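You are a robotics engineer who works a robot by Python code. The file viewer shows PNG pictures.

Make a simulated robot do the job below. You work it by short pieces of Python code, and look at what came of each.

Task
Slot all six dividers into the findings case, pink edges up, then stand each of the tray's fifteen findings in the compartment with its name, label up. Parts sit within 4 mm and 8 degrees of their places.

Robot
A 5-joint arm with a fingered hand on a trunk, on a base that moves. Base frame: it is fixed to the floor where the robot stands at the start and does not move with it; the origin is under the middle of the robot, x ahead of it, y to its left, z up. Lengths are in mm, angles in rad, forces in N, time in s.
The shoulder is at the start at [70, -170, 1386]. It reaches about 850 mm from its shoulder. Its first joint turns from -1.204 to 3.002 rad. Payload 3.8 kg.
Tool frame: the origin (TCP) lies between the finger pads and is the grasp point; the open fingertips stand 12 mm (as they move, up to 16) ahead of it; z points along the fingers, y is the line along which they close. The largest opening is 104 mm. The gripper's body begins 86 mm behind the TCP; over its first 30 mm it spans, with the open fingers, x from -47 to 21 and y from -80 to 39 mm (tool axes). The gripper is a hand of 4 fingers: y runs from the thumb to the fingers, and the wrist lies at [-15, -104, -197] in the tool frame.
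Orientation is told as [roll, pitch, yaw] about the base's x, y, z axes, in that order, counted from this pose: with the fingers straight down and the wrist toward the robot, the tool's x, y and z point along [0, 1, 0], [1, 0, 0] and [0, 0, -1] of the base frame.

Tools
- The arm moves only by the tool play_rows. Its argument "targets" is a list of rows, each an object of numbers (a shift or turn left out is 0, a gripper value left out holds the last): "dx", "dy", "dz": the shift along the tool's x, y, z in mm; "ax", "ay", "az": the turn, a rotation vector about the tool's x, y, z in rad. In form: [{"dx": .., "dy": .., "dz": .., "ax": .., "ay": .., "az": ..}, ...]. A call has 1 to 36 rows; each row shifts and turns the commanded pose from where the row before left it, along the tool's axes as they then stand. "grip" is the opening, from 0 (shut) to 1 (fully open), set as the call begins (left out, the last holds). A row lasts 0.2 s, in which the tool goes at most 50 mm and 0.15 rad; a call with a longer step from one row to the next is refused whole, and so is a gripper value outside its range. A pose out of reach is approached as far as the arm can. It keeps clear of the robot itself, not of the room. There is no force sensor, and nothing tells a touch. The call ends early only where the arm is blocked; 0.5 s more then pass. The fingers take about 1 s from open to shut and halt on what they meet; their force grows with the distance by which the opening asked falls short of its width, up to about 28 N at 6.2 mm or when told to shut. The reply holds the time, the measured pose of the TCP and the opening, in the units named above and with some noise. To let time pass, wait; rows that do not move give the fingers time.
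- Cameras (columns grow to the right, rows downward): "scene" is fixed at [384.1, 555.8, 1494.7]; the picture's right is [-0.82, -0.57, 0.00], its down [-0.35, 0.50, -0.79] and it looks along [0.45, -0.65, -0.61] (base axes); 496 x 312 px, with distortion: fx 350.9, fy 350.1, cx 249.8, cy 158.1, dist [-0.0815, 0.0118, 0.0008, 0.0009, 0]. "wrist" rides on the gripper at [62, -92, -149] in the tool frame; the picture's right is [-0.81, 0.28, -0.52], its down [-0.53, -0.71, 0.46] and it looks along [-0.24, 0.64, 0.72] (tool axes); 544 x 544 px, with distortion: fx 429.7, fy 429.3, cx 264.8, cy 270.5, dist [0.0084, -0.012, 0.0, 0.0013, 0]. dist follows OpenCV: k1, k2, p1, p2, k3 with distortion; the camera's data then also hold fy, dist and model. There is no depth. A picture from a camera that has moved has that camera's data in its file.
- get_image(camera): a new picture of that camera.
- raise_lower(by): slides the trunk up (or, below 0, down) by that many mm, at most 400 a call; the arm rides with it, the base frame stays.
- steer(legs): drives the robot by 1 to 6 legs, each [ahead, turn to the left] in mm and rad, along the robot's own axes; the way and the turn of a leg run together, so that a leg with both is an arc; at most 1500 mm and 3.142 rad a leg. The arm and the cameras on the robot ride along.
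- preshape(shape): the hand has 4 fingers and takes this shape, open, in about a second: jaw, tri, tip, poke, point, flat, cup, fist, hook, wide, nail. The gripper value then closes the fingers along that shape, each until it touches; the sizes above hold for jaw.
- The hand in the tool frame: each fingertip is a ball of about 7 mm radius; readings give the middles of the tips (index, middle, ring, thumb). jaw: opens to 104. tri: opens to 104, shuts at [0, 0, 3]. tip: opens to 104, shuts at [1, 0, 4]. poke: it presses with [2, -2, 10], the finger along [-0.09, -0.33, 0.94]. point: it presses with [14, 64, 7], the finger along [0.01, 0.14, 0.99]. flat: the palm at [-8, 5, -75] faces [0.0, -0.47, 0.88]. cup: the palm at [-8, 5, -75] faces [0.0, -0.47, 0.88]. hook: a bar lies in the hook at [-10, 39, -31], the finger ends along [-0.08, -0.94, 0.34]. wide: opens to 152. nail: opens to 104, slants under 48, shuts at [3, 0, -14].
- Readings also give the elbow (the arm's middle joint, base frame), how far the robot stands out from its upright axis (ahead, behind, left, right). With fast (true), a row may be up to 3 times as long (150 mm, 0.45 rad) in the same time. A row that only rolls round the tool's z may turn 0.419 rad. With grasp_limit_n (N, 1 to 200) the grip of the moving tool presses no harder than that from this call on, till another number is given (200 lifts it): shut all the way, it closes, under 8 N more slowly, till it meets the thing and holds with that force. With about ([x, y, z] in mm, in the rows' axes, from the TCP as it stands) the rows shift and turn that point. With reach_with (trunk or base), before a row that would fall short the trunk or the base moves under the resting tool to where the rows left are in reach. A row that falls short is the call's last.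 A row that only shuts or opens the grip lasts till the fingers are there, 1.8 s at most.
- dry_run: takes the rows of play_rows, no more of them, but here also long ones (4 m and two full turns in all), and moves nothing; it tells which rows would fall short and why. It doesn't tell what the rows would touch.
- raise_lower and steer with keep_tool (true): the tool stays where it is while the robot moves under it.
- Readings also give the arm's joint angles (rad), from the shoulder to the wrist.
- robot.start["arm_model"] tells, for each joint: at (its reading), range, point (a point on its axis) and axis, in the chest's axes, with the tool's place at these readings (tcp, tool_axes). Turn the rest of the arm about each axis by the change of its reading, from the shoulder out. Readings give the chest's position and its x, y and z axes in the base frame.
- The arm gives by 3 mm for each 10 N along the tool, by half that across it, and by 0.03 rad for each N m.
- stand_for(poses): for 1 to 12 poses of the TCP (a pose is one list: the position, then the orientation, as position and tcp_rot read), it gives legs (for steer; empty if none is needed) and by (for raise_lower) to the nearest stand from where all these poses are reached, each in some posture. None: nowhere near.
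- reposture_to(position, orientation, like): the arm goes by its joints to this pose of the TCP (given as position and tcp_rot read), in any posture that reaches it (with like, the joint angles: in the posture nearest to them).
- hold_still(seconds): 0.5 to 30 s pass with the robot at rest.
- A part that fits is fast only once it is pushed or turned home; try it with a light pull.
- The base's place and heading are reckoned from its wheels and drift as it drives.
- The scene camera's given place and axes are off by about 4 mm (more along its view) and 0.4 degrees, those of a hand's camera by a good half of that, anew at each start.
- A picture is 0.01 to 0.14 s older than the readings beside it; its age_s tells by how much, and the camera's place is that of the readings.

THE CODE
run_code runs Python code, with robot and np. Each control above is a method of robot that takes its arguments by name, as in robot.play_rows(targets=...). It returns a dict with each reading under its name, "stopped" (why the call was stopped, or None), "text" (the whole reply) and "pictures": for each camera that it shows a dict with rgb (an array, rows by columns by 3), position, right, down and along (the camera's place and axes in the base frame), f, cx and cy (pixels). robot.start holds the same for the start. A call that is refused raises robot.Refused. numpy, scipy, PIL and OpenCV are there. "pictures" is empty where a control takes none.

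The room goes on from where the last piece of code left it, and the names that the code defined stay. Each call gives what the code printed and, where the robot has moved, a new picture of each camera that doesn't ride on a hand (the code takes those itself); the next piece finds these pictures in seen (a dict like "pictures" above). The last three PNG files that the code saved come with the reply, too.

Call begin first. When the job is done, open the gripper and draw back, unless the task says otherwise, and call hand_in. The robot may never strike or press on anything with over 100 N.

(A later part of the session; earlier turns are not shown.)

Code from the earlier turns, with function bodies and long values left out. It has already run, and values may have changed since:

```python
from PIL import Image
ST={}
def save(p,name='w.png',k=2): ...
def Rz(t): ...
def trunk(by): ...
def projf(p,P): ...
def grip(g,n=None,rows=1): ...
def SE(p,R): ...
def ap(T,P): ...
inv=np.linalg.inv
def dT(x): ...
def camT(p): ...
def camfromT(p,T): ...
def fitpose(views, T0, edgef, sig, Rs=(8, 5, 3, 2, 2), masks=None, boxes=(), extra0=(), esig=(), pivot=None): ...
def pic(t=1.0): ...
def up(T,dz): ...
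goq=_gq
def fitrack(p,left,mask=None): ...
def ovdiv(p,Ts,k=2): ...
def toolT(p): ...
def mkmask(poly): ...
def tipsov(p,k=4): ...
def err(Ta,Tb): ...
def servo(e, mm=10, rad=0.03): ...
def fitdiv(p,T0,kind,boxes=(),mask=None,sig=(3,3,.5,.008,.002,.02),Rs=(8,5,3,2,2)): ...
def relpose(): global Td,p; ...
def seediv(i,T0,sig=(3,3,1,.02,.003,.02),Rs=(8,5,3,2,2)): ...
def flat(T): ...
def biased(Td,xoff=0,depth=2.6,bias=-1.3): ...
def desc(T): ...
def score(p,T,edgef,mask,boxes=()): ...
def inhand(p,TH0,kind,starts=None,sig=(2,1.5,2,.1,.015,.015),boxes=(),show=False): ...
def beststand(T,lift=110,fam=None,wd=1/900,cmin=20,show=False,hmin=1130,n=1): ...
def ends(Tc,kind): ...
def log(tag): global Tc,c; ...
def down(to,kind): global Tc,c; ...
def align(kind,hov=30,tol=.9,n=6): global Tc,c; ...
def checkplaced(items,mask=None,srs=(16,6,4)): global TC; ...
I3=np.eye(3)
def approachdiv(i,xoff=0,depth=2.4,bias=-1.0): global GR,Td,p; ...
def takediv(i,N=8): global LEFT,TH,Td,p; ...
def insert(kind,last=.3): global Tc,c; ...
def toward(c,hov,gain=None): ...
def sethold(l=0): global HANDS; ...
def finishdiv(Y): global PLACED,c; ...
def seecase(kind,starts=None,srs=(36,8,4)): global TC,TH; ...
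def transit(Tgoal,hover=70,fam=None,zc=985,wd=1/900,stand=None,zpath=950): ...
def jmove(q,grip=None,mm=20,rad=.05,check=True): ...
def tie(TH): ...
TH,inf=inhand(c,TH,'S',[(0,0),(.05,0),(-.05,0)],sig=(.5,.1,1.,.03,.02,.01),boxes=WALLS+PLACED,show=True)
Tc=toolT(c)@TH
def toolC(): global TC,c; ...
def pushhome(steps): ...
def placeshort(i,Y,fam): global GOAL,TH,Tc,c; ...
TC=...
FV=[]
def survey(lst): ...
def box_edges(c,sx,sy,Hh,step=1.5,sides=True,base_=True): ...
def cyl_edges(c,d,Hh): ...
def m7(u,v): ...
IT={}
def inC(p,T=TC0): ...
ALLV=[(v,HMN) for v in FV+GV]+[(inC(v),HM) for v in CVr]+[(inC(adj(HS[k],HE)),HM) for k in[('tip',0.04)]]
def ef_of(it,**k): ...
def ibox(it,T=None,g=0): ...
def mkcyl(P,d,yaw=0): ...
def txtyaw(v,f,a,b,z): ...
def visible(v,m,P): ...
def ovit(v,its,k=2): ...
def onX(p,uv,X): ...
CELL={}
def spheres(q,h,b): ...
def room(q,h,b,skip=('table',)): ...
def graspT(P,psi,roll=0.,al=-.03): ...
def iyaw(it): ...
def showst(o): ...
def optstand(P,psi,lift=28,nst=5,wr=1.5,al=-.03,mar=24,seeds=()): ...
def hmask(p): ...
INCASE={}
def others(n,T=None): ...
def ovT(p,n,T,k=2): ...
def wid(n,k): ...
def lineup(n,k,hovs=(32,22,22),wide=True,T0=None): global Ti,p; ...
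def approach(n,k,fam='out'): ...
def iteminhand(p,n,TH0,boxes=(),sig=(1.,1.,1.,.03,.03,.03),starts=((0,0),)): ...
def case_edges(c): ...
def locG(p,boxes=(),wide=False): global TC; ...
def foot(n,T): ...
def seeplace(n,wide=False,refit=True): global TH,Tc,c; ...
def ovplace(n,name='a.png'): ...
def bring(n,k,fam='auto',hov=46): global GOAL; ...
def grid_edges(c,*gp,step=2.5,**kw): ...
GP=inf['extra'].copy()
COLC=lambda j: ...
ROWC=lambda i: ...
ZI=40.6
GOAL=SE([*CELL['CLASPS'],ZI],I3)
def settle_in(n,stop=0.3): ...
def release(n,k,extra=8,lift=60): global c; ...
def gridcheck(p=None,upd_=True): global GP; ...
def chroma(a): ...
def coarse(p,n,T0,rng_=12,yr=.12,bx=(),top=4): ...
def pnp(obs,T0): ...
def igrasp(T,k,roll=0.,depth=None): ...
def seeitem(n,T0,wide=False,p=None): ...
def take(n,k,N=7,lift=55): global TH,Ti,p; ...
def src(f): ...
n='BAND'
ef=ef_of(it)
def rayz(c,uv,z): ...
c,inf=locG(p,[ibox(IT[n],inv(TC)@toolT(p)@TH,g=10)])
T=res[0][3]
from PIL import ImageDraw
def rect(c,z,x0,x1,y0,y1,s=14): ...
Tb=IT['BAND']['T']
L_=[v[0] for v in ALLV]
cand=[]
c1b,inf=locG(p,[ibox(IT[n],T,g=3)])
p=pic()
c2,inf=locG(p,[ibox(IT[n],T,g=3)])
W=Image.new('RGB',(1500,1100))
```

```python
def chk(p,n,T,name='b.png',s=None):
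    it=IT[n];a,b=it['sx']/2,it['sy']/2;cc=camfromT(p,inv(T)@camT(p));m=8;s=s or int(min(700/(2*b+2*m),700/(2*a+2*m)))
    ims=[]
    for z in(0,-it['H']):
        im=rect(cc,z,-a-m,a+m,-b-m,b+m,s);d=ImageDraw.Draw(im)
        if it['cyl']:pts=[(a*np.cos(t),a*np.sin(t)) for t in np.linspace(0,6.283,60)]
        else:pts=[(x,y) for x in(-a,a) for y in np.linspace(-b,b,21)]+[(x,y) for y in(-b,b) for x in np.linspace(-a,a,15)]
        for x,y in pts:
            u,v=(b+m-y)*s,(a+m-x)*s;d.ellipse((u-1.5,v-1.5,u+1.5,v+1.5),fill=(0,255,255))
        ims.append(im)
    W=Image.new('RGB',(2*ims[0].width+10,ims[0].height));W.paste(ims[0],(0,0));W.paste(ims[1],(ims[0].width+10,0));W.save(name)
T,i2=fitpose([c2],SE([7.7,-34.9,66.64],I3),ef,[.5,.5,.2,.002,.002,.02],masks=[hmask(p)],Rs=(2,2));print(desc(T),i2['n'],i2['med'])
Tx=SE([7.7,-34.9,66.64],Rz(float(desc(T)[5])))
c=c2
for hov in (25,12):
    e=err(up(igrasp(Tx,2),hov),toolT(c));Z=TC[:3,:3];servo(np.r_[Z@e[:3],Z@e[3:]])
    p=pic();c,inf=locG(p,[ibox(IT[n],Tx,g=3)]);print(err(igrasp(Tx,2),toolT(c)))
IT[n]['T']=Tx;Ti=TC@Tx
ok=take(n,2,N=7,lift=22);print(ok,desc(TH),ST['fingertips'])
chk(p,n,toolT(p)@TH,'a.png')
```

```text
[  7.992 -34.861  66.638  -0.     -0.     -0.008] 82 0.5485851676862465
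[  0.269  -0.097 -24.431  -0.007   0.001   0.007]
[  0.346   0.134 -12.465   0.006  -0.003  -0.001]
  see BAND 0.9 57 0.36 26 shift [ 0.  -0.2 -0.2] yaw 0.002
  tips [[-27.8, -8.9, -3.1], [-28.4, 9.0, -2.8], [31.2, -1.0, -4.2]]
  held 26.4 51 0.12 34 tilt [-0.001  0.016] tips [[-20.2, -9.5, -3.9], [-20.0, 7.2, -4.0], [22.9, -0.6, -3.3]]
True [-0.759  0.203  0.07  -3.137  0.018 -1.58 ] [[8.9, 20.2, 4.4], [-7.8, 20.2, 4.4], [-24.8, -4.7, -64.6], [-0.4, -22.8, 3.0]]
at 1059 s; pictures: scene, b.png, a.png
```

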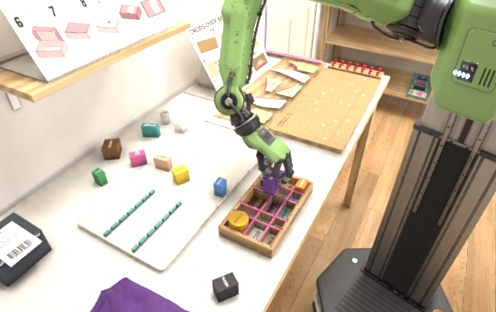

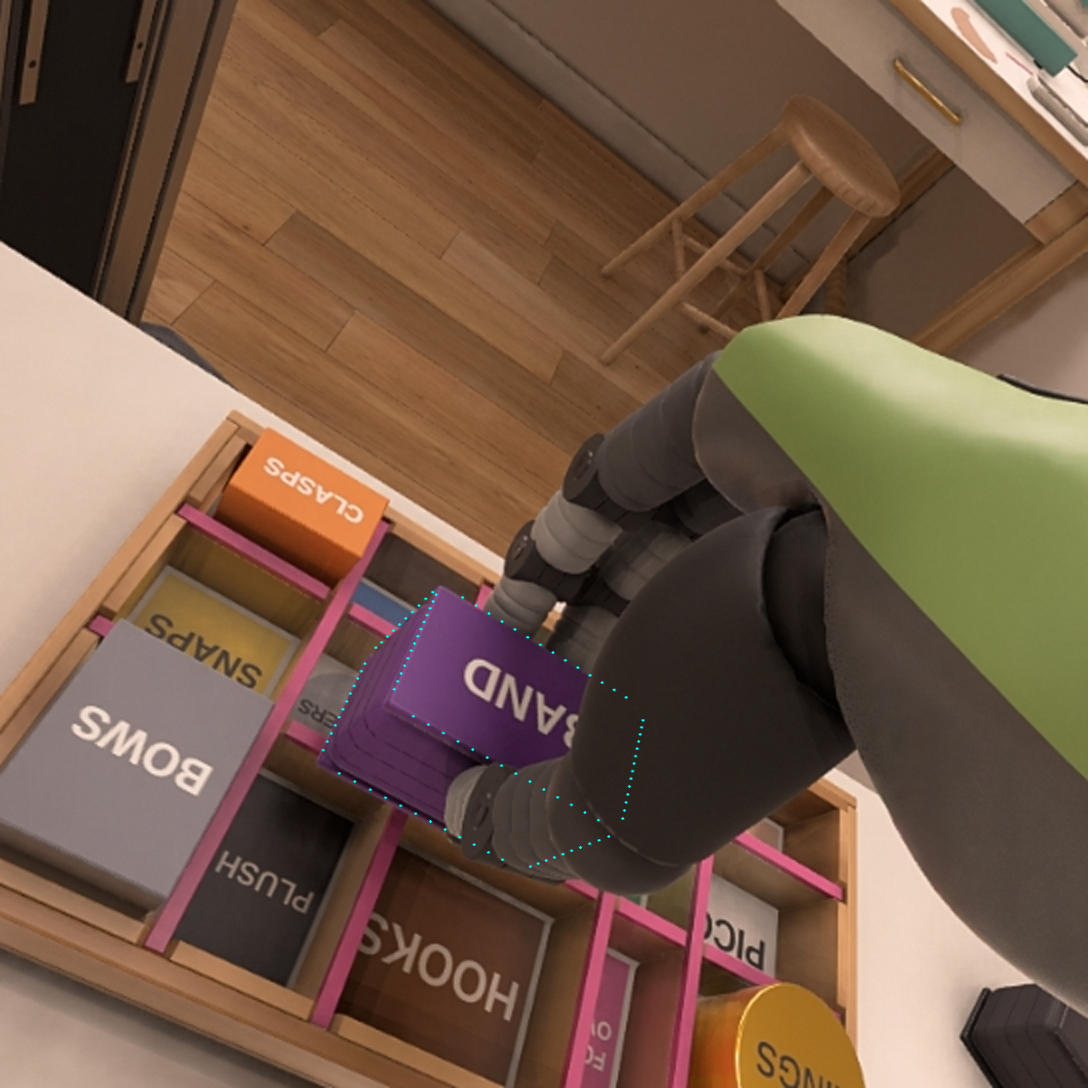

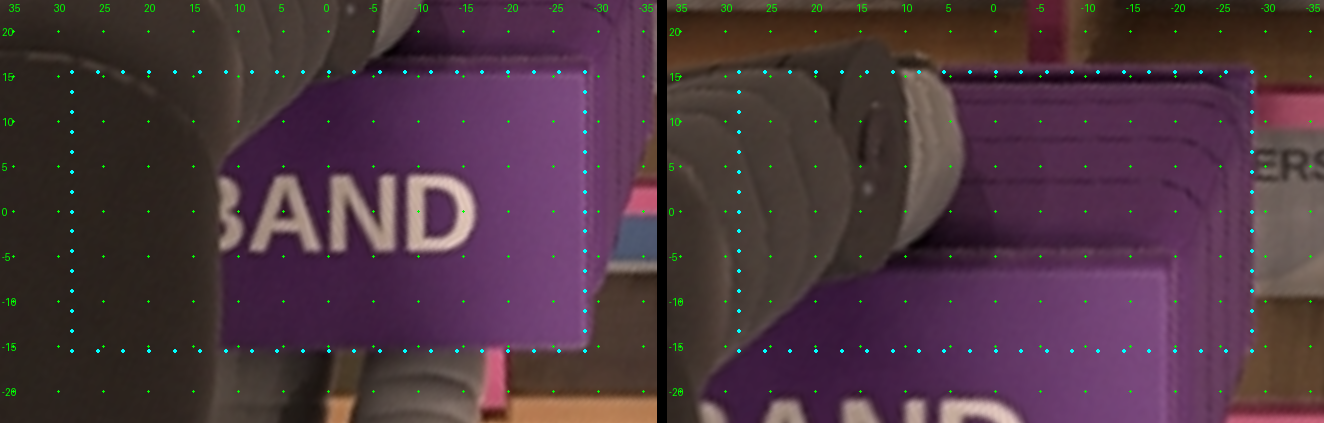

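```python
def fixfoot(n,dx,dy=0):
    global TH
    Hh=IT[n]['H'];TH=TH@dT([0,0,0,dy/Hh,-dx/Hh,0])
def align(n,hov,tol=.6,it_=5):
    for i in range(it_):
        toward(c,hov);seeplace(n,refit=False)
        if foot(n,Tc).max()<tol and np.abs(err(Tc,GOAL)[:2]).max()<.9:return True
    return foot(n,Tc).max()<1.1
def sink(n,zs):
    for z in zs:
        e0=err(Tc,GOAL);trunk(z-e0[2]);seeplace(n,refit=False);e=err(Tc,GOAL)
        if e[2]>z+1.1 or np.abs(e[:2]-e0[:2]).max()>1.7: print('resists');ovplace(n);return False
    ovplace(n);return True
def settle_in(n,stop=1.3):
    seeplace(n,refit=False)
    if foot(n,Tc).max()>.8 and not align(n,err(Tc,GOAL)[2]):print('not aligned');return False
    trunk(31-err(Tc,GOAL)[2]);seeplace(n,refit=False)
    if foot(n,Tc).max()>.9 and not align(n,31,.8):print('not aligned');return False
    return sink(n,[z for z in(23,19,10) if z>stop+2]+[stop])
fixfoot(n,.8)
seeplace(n,refit=False);print(align(n,42))
chk(c,n,Tc,'b.png')
ok=settle_in(n,stop=19);print(ok)
chk(c,n,Tc,'c.png')
```

```text
case 480 0.24 295 [ 1.1 -0.5  0.7]  err [ 19.168 -33.928  46.472  -0.001  -0.004   0.003] foot [19.4 34. ]
  case 530 0.24 330 [-1.2  0.5  1.2]  err [ 0.136 -0.42  41.909 -0.    -0.003  0.002] foot [0.3 0.5]
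True
  case 532 0.24 323 [-0.1  0.1  1.2]  err [ 0.201 -0.388 41.885 -0.    -0.003  0.002] foot [0.4 0.4]
  case 494 0.25 276 [-0.1  0.4 -0.3]  err [ 0.131  0.083 30.424  0.    -0.003  0.002] foot [0.3 0.1]
  case 478 0.29 225 [ 1.5 -0.1  0.1]  err [ 0.273 -0.479 23.071  0.002 -0.006  0.003] foot [0.6 0.4]
  case 494 0.3 236 [-1.1 -0.9  1. ]  err [-0.033 -0.582 18.944  0.001 -0.003  0.002] foot [0.1 0.6]
True
at 1071 s; pictures: scene, b.png, a.png, c.png
```

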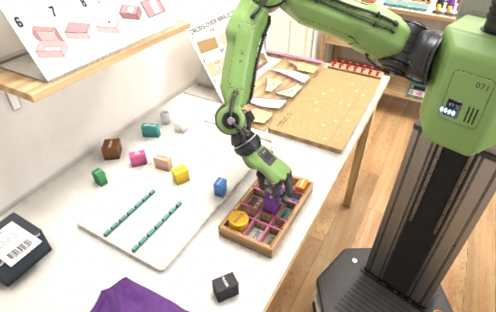

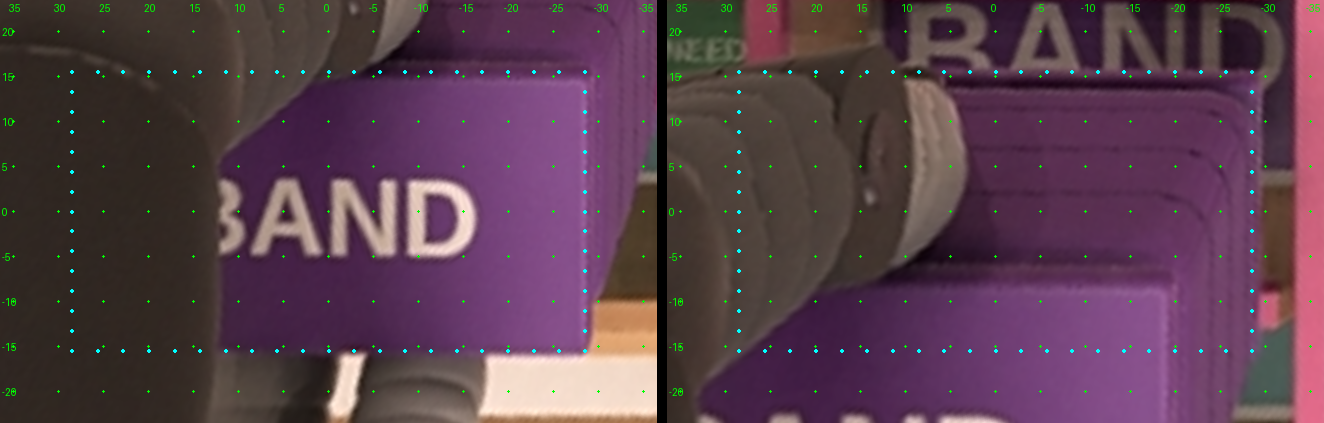

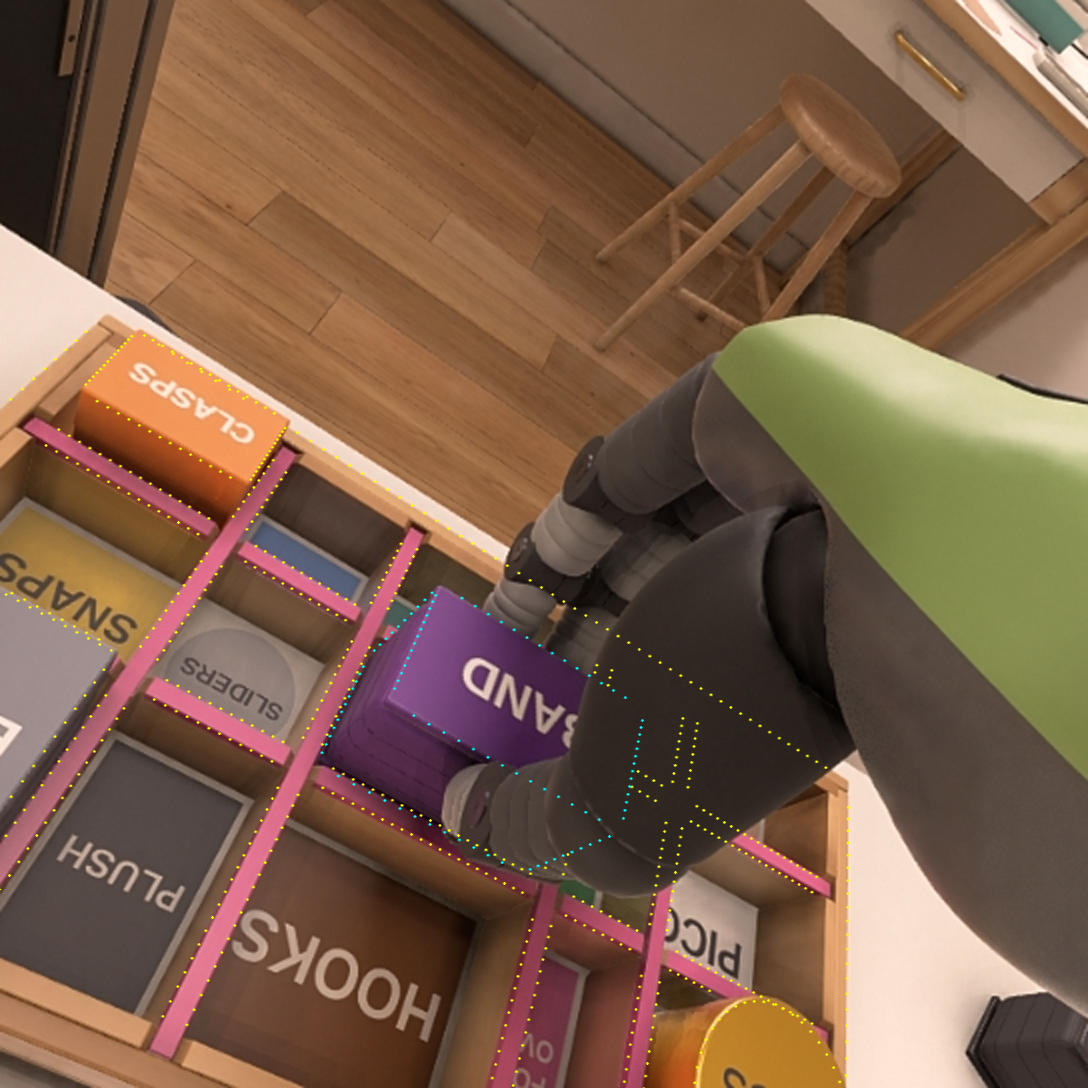

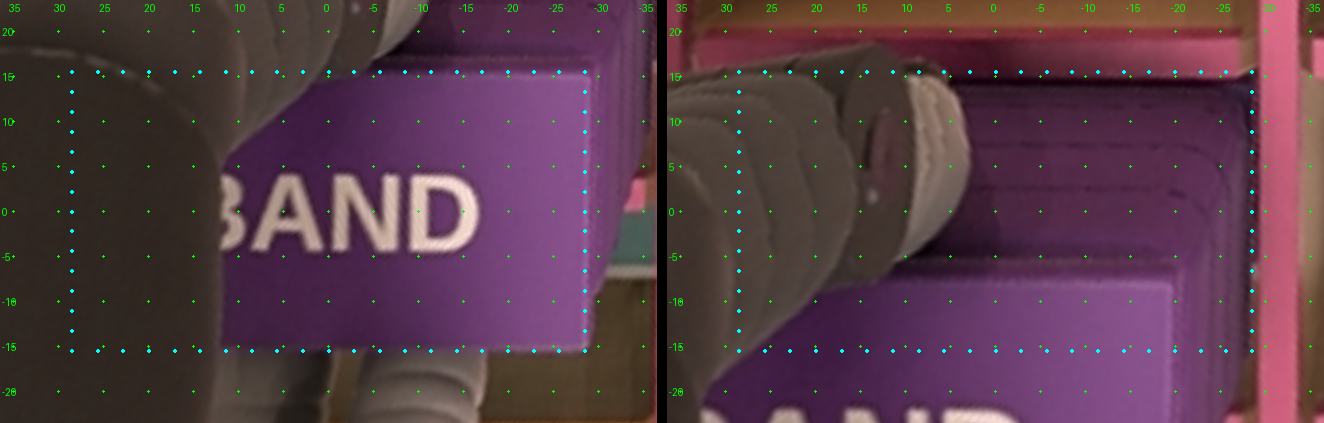

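```python
ok=sink(n,[10,1.3]);print(ok)
if ok: release('BAND',2)
```

```text
case 463 0.31 210 [0.  0.1 0.7]  err [-0.125  0.002 10.023 -0.001 -0.002  0.002] foot [0.1 0.1]
  case 455 0.32 200 [ 0.7 -0.4  1.2]  err [ 0.283 -0.182  1.469  0.001 -0.004  0.002] foot [0.5 0.2]
True
  placed BAND case 508 0.29 item 49 0.22 [ 0.194 -0.264 -1.055 -0.001 -0.002 -0.006]
at 1080 s; pictures: scene, a.png, b.png
```

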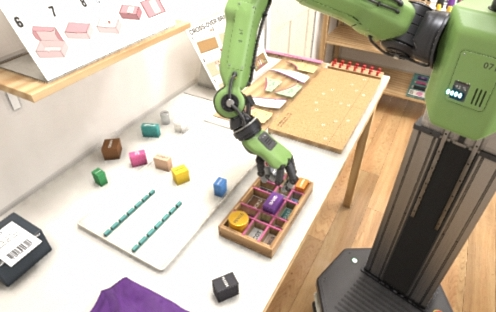

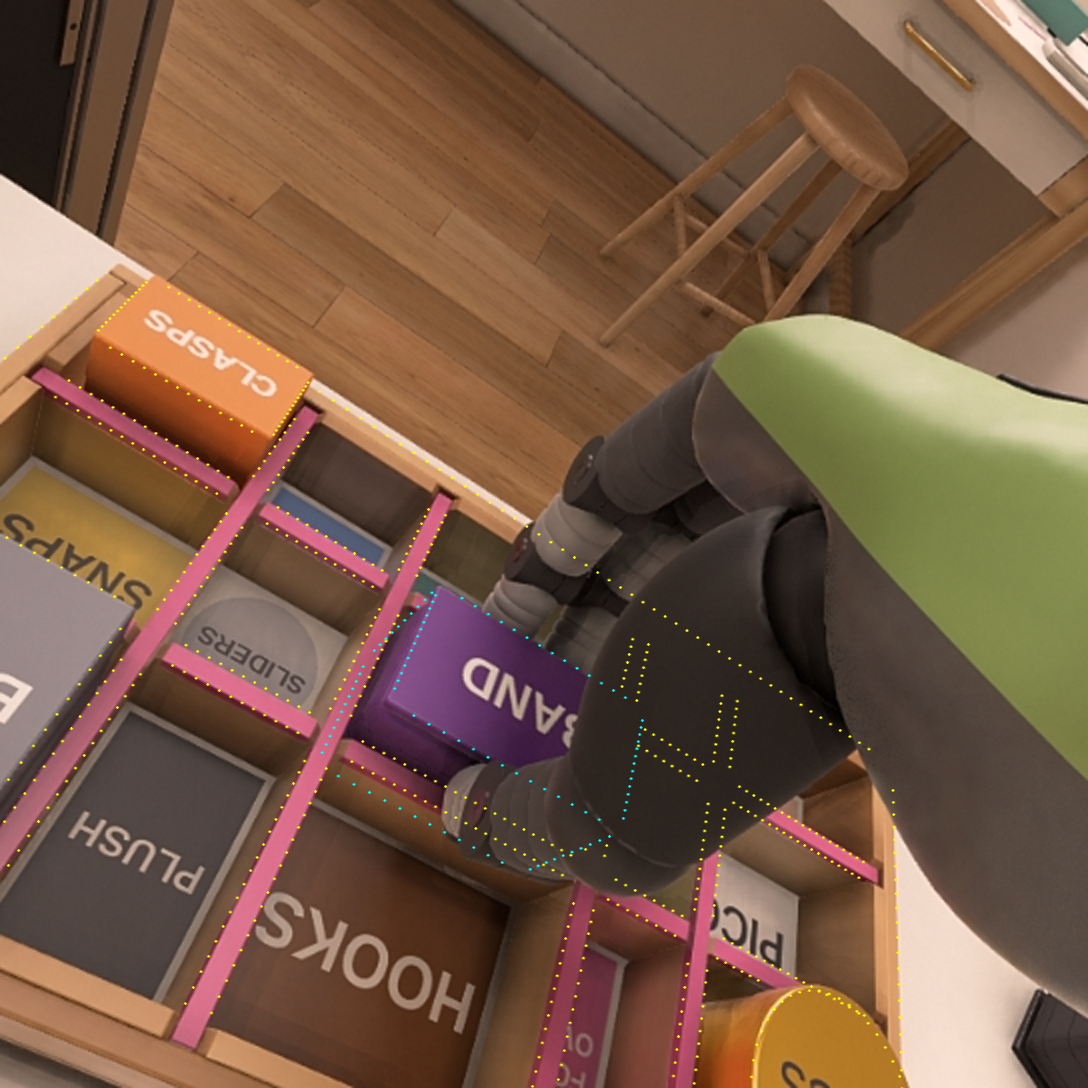

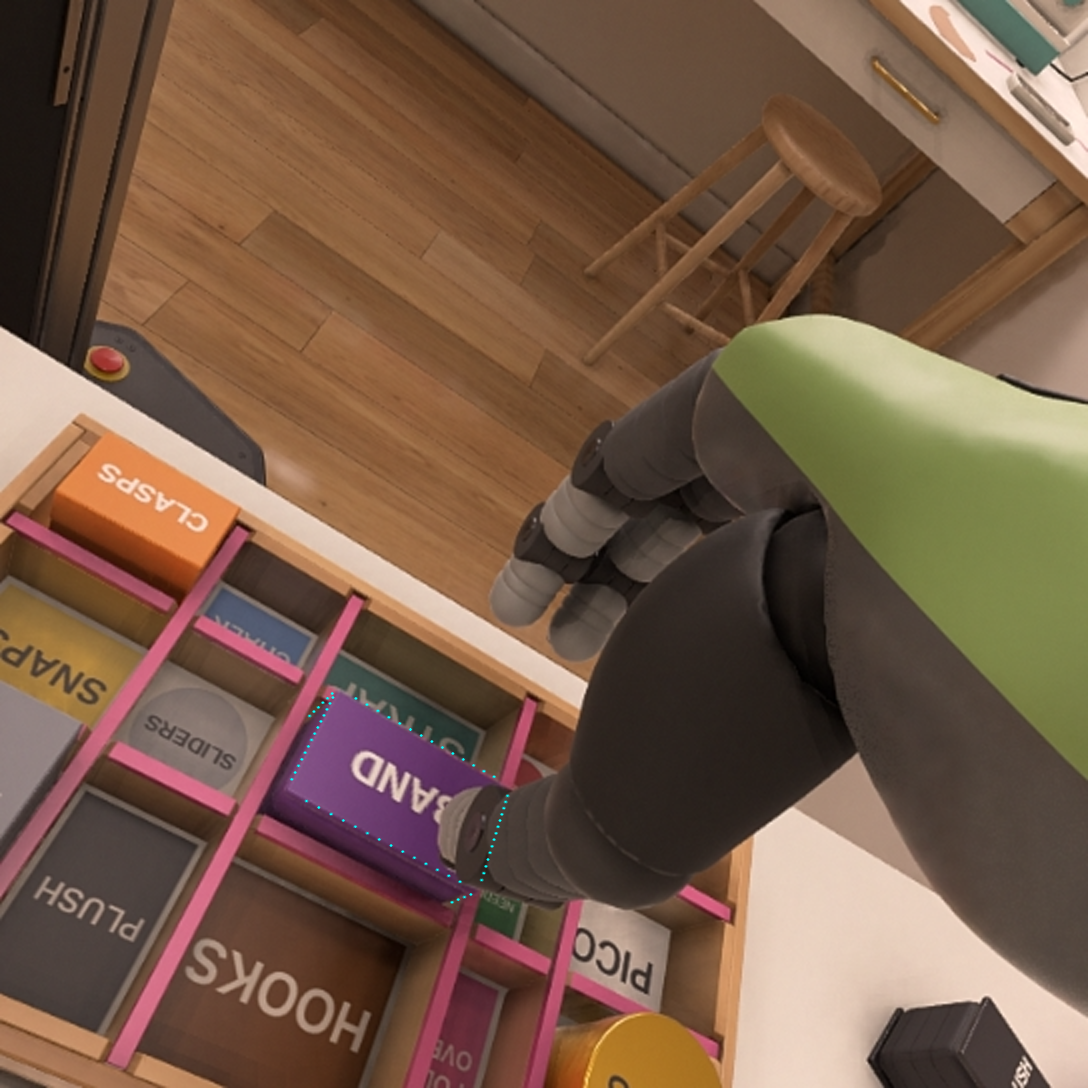

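```python
import time
gridcheck(pic(0),upd_=False)
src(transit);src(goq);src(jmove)
n,k='SNAPS',3
approach(n,k)
```

```text
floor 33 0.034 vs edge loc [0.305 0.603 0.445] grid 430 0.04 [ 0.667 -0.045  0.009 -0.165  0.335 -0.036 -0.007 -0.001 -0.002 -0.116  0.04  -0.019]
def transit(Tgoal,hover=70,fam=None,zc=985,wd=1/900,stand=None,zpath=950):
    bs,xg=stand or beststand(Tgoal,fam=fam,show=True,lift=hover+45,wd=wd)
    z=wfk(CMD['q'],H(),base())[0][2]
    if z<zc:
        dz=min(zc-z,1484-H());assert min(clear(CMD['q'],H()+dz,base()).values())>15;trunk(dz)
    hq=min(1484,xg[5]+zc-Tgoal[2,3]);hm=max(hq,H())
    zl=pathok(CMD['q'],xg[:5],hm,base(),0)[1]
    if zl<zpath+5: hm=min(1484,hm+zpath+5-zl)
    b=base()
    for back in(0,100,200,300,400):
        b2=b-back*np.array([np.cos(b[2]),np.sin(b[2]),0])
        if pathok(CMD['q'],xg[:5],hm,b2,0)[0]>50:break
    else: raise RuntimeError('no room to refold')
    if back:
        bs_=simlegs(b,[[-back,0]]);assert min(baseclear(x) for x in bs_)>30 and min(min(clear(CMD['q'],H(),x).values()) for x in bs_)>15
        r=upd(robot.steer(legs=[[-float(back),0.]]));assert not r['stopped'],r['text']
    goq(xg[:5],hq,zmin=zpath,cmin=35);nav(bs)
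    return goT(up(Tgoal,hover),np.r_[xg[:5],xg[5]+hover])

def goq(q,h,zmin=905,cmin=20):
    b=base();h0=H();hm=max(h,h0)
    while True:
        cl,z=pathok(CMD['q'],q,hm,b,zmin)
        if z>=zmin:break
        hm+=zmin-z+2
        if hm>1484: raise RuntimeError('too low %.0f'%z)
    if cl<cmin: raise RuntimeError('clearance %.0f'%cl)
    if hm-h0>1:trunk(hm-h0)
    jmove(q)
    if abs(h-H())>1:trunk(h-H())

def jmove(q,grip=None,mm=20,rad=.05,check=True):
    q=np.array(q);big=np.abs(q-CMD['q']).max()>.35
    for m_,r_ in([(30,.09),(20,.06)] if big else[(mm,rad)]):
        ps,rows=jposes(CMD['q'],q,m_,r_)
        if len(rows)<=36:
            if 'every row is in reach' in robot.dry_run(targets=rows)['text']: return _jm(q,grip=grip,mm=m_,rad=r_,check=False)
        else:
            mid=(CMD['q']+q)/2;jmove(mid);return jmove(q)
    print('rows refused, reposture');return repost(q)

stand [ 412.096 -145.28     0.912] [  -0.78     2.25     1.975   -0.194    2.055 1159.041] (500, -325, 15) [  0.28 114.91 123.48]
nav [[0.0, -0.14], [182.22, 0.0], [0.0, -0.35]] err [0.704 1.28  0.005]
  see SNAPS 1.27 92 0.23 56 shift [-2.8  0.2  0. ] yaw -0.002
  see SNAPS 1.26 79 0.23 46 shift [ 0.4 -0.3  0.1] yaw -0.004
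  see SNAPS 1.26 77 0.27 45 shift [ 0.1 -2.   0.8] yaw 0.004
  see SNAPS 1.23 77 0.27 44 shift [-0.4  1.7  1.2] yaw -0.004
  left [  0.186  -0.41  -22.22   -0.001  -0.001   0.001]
at 1101 s; pictures: scene, a.png
```

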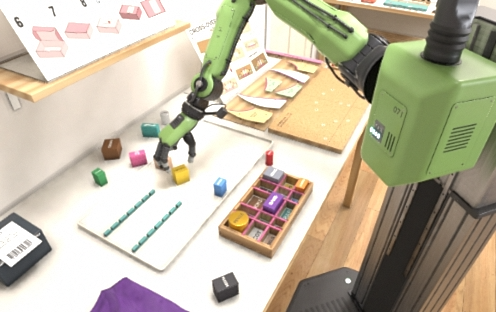

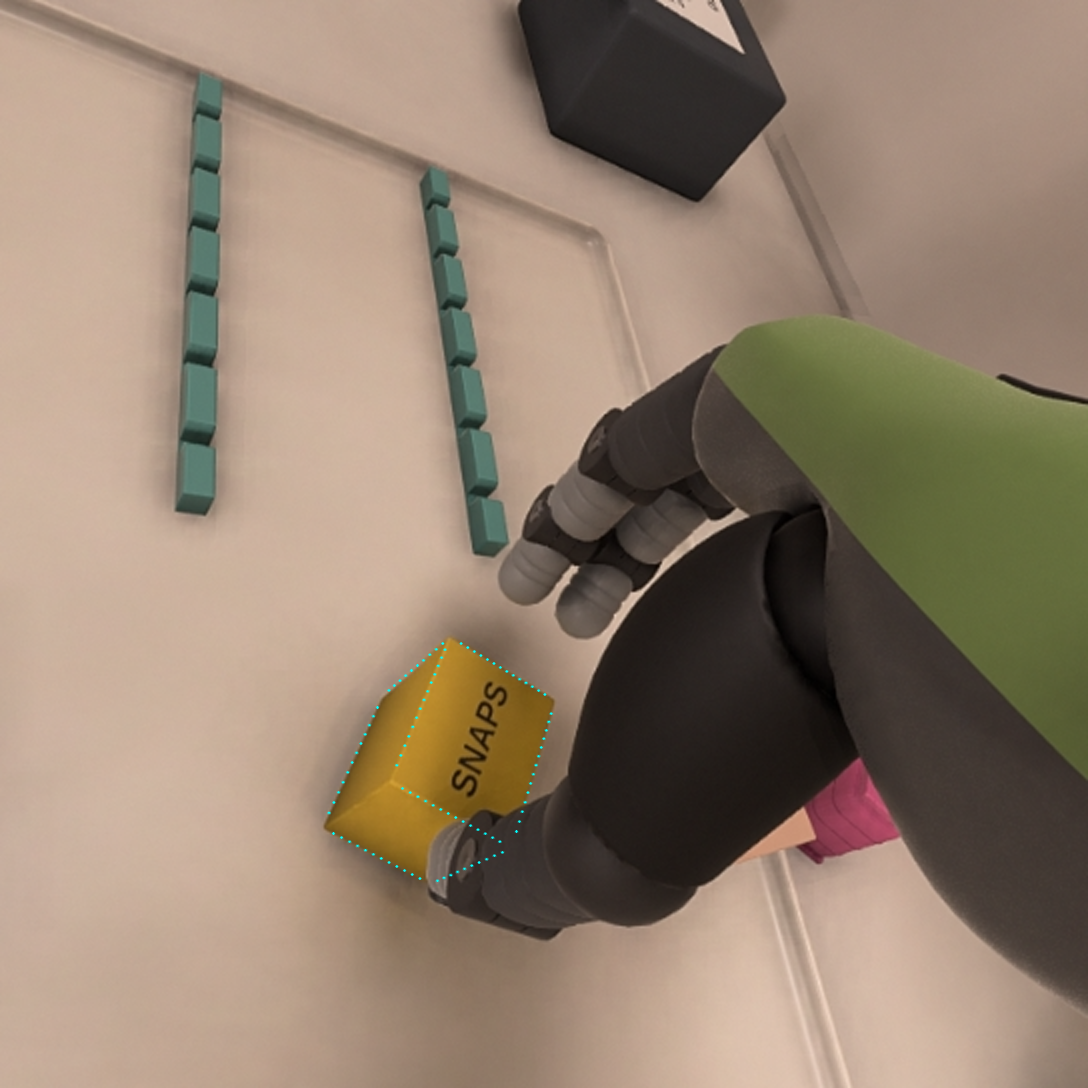

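```python
GP[:6]+=[0.667,-0.045,0.009,-0.165,0.335,-0.036]
ok=take(n,k);print(ok)
chk(p,n,toolT(p)@TH,'a.png')
```

```text
see SNAPS 0.96 52 0.32 24 shift [ 0.7 -0.7 -0.2] yaw -0.002
  tips [[10.0, -32.9, -4.2], [-6.8, -34.5, -4.6], [1.0, 33.3, -5.5]]
  held 32.6 48 0.12 37 tilt [-0.015  0.013] tips [[9.1, -25.9, -4.7], [-7.2, -24.5, -5.1], [-0.8, 26.8, -4.7]]
True
at 1106 s; pictures: scene, b.png, a.png
```

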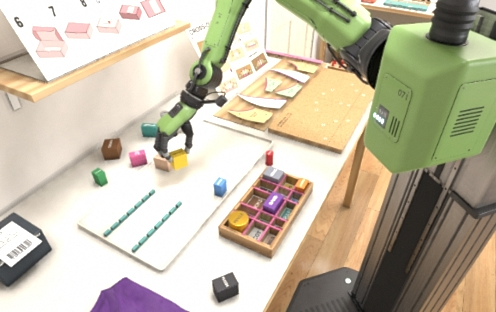

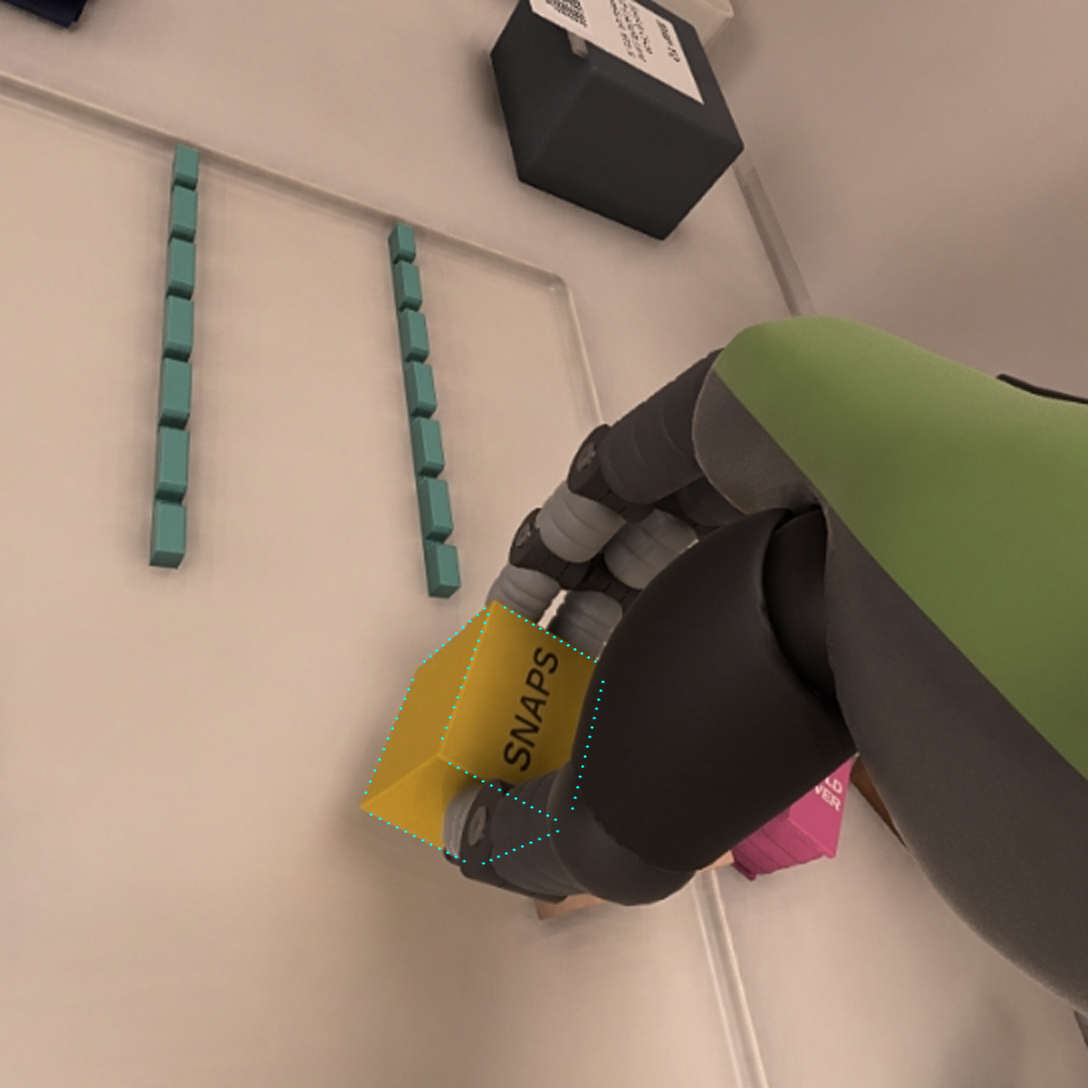

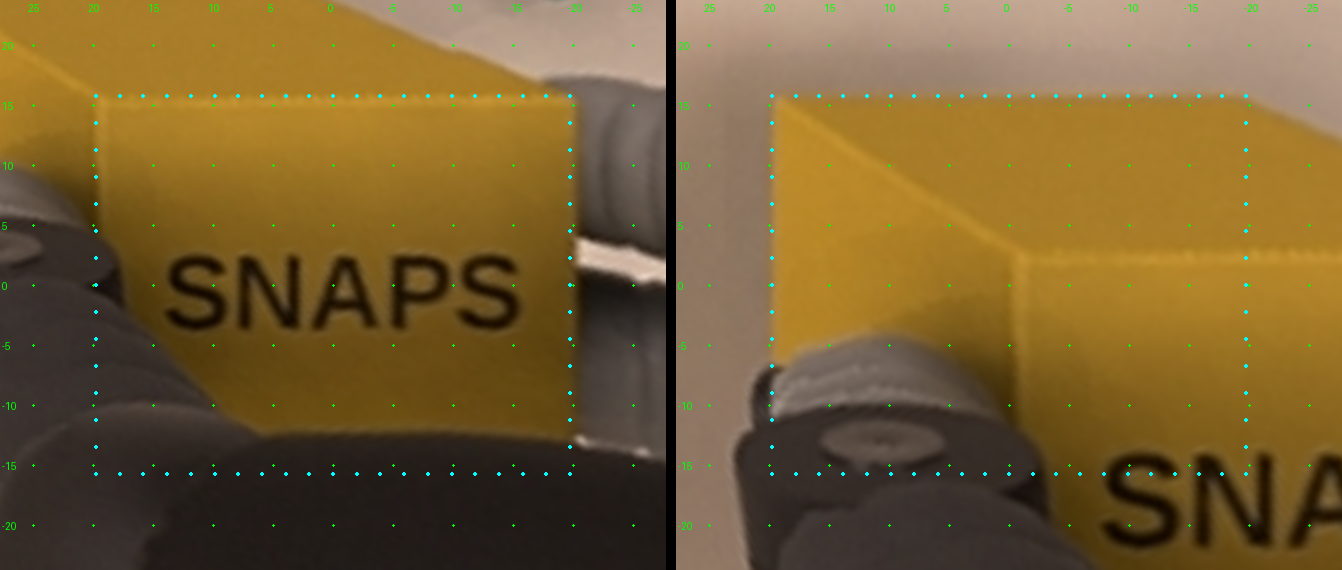

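```python
def bring(n,k,fam='auto',hov=46,zc=1000,zpath=965):
    global GOAL
    GOAL=SE([*CELL[n],ZI],I3)
    transit(TC@GOAL@inv(TH),hover=62,fam=(None if k==3 else 'out') if fam=='auto' else fam,zc=zc,zpath=zpath)
    seeplace(n,wide=True,refit=False);print('  aligned',align(n,hov),'opening',ST['opening'])
    T2,i2=iteminhand(c,n,TH,[ibox(IT[m]) for m in INCASE],sig=(.6,.6,.6,.02,.02,.02));print('  refit would give',err(toolT(c)@T2,Tc),round(i2['sc']))
    ovplace(n);chk(c,n,Tc,'b.png')
bring(n,k)
```

```text
stand [429.917 242.327   0.333] [  -0.795    0.737    2.262   -1.785    2.293 1348.652] (150, -400, -105) [  0.26  56.1  151.95]
nav [[0.0, 0.65], [439.19, 0.0], [0.0, -1.23], [80.0, 0.0]] err [ 4.483 -3.527  0.011]
  case 303 0.06 227 [ 4.5 -4.6  0. ]  err [-5.287  3.622 62.159 -0.001  0.004  0.003] foot [5.5 3.6]
  case 325 0.06 224 [0.4 0.5 0.7]  err [-0.667 -0.204 45.498  0.001  0.004  0.003] foot [0.9 0.2]
  case 322 0.07 220 [-1.1  0.   0.2]  err [-0.389 -0.609 46.875 -0.007  0.002 -0.006] foot [0.6 1. ]
  case 324 0.06 226 [ 0.4 -0.3 -0.2]  err [ 0.334 -0.263 45.875  0.002 -0.005  0.002] foot [0.6 0.2]
  case 326 0.06 240 [-0.2  0.4  0. ]  err [-0.111 -0.077 45.536  0.001  0.003  0.001] foot [0.3 0.1]
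  aligned True opening 32.9
  refit would give [-0.218 -0.637  0.266  0.013 -0.018 -0.026] 28
at 1138 s; pictures: scene, a.png, b.png
```

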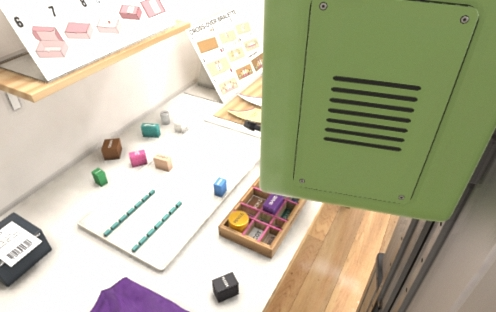

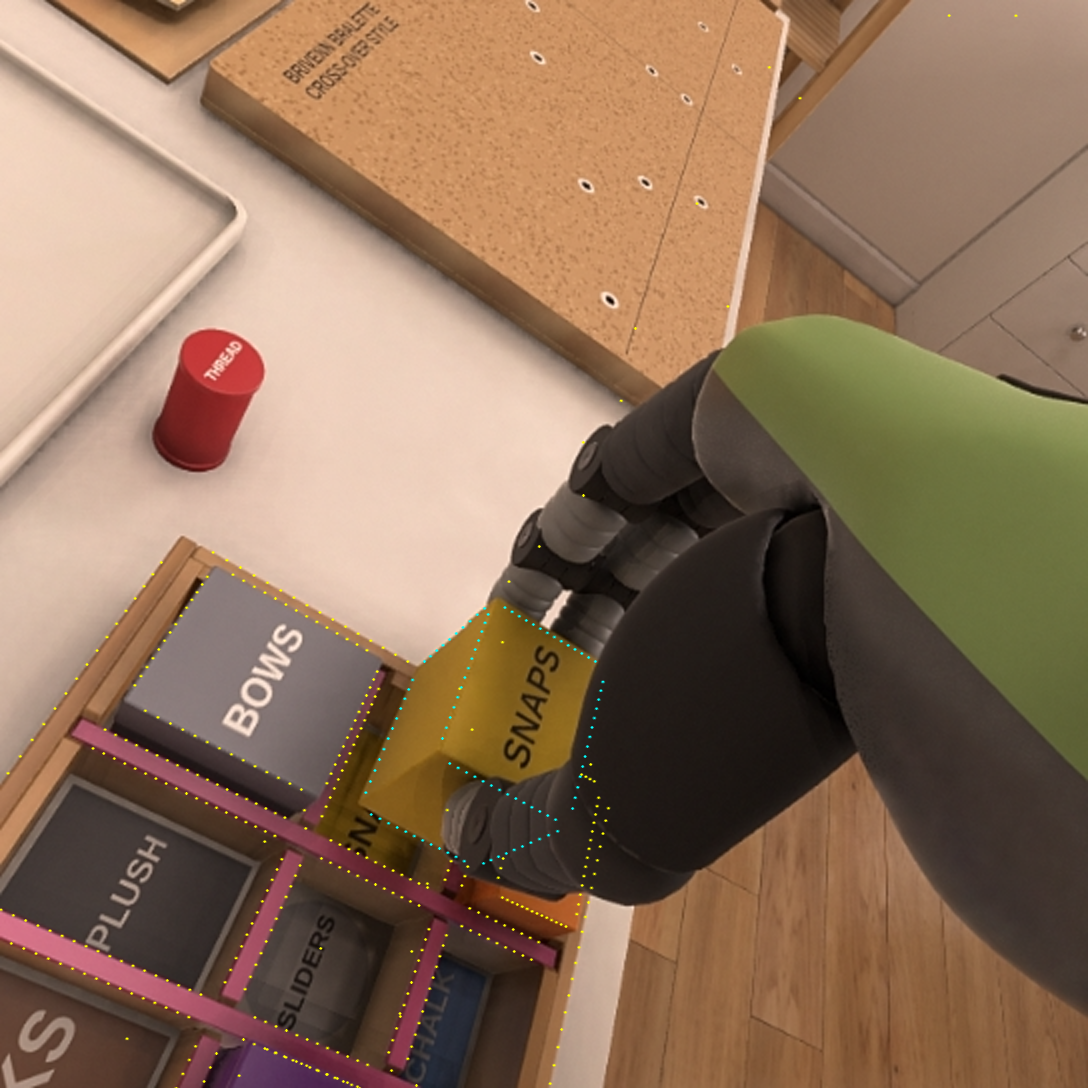

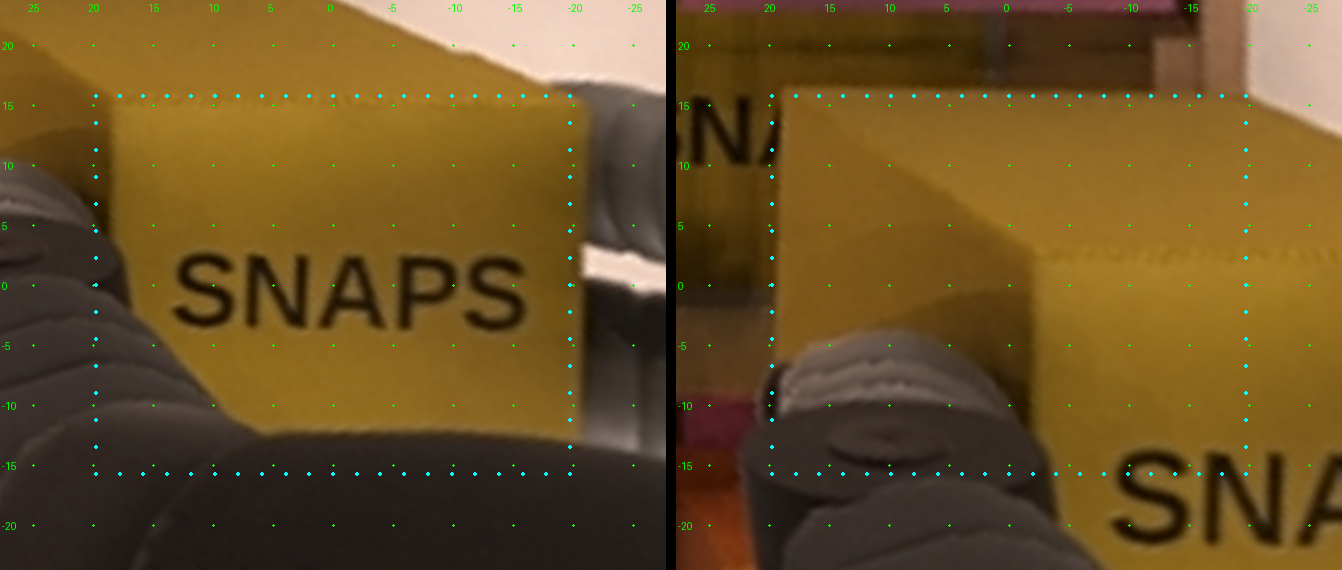

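```python
def refit(n):
    global TH,Tc
    TH,i2=iteminhand(c,n,TH,[ibox(IT[m]) for m in INCASE],sig=(.6,.6,.6,.02,.02,.02));Tc=toolT(c)@TH
refit(n);chk(c,n,Tc,'c.png');align(n,46)
ok=settle_in(n,1.3);print(ok)
if ok: release(n,k)
```

```text
case 328 0.16 209 [0.1 0.4 1.7]  err [-0.063 -0.39  46.024  0.003 -0.002 -0.002] foot [0.  0.3]
  case 330 0.1 220 [ 0.  -0.   1.8]  err [-0.047 -0.402 46.04   0.003 -0.002 -0.001] foot [0.  0.3]
  case 302 0.08 199 [ 0.6 -0.8 -0.6]  err [-0.406 -0.206 31.089  0.003 -0.    -0.002] foot [0.4 0.1]
  case 286 0.13 175 [-0.9  0.6  0.2]  err [-0.145 -0.033 23.33   0.005 -0.002 -0.001] foot [0.1 0.2]
  case 282 0.19 168 [ 0.3 -1.2  1.2]  err [-0.007 -0.262 18.991 -0.    -0.003 -0.   ] foot [0.1 0.3]
  case 295 0.1 176 [ 0.8  0.5 -0.1]  err [-0.208 -0.41   9.437  0.004 -0.002 -0.001] foot [0.1 0.3]
  case 286 0.1 174 [-2.   0.4 -0.4]  err [-0.453  0.053  1.382  0.004  0.    -0.001] foot [0.5 0.2]
True
  placed SNAPS case 336 0.08 item 58 0.1 [-0.167  0.28   1.107 -0.005  0.006  0.016]
at 1155 s; pictures: scene, c.png, a.png, b.png
```

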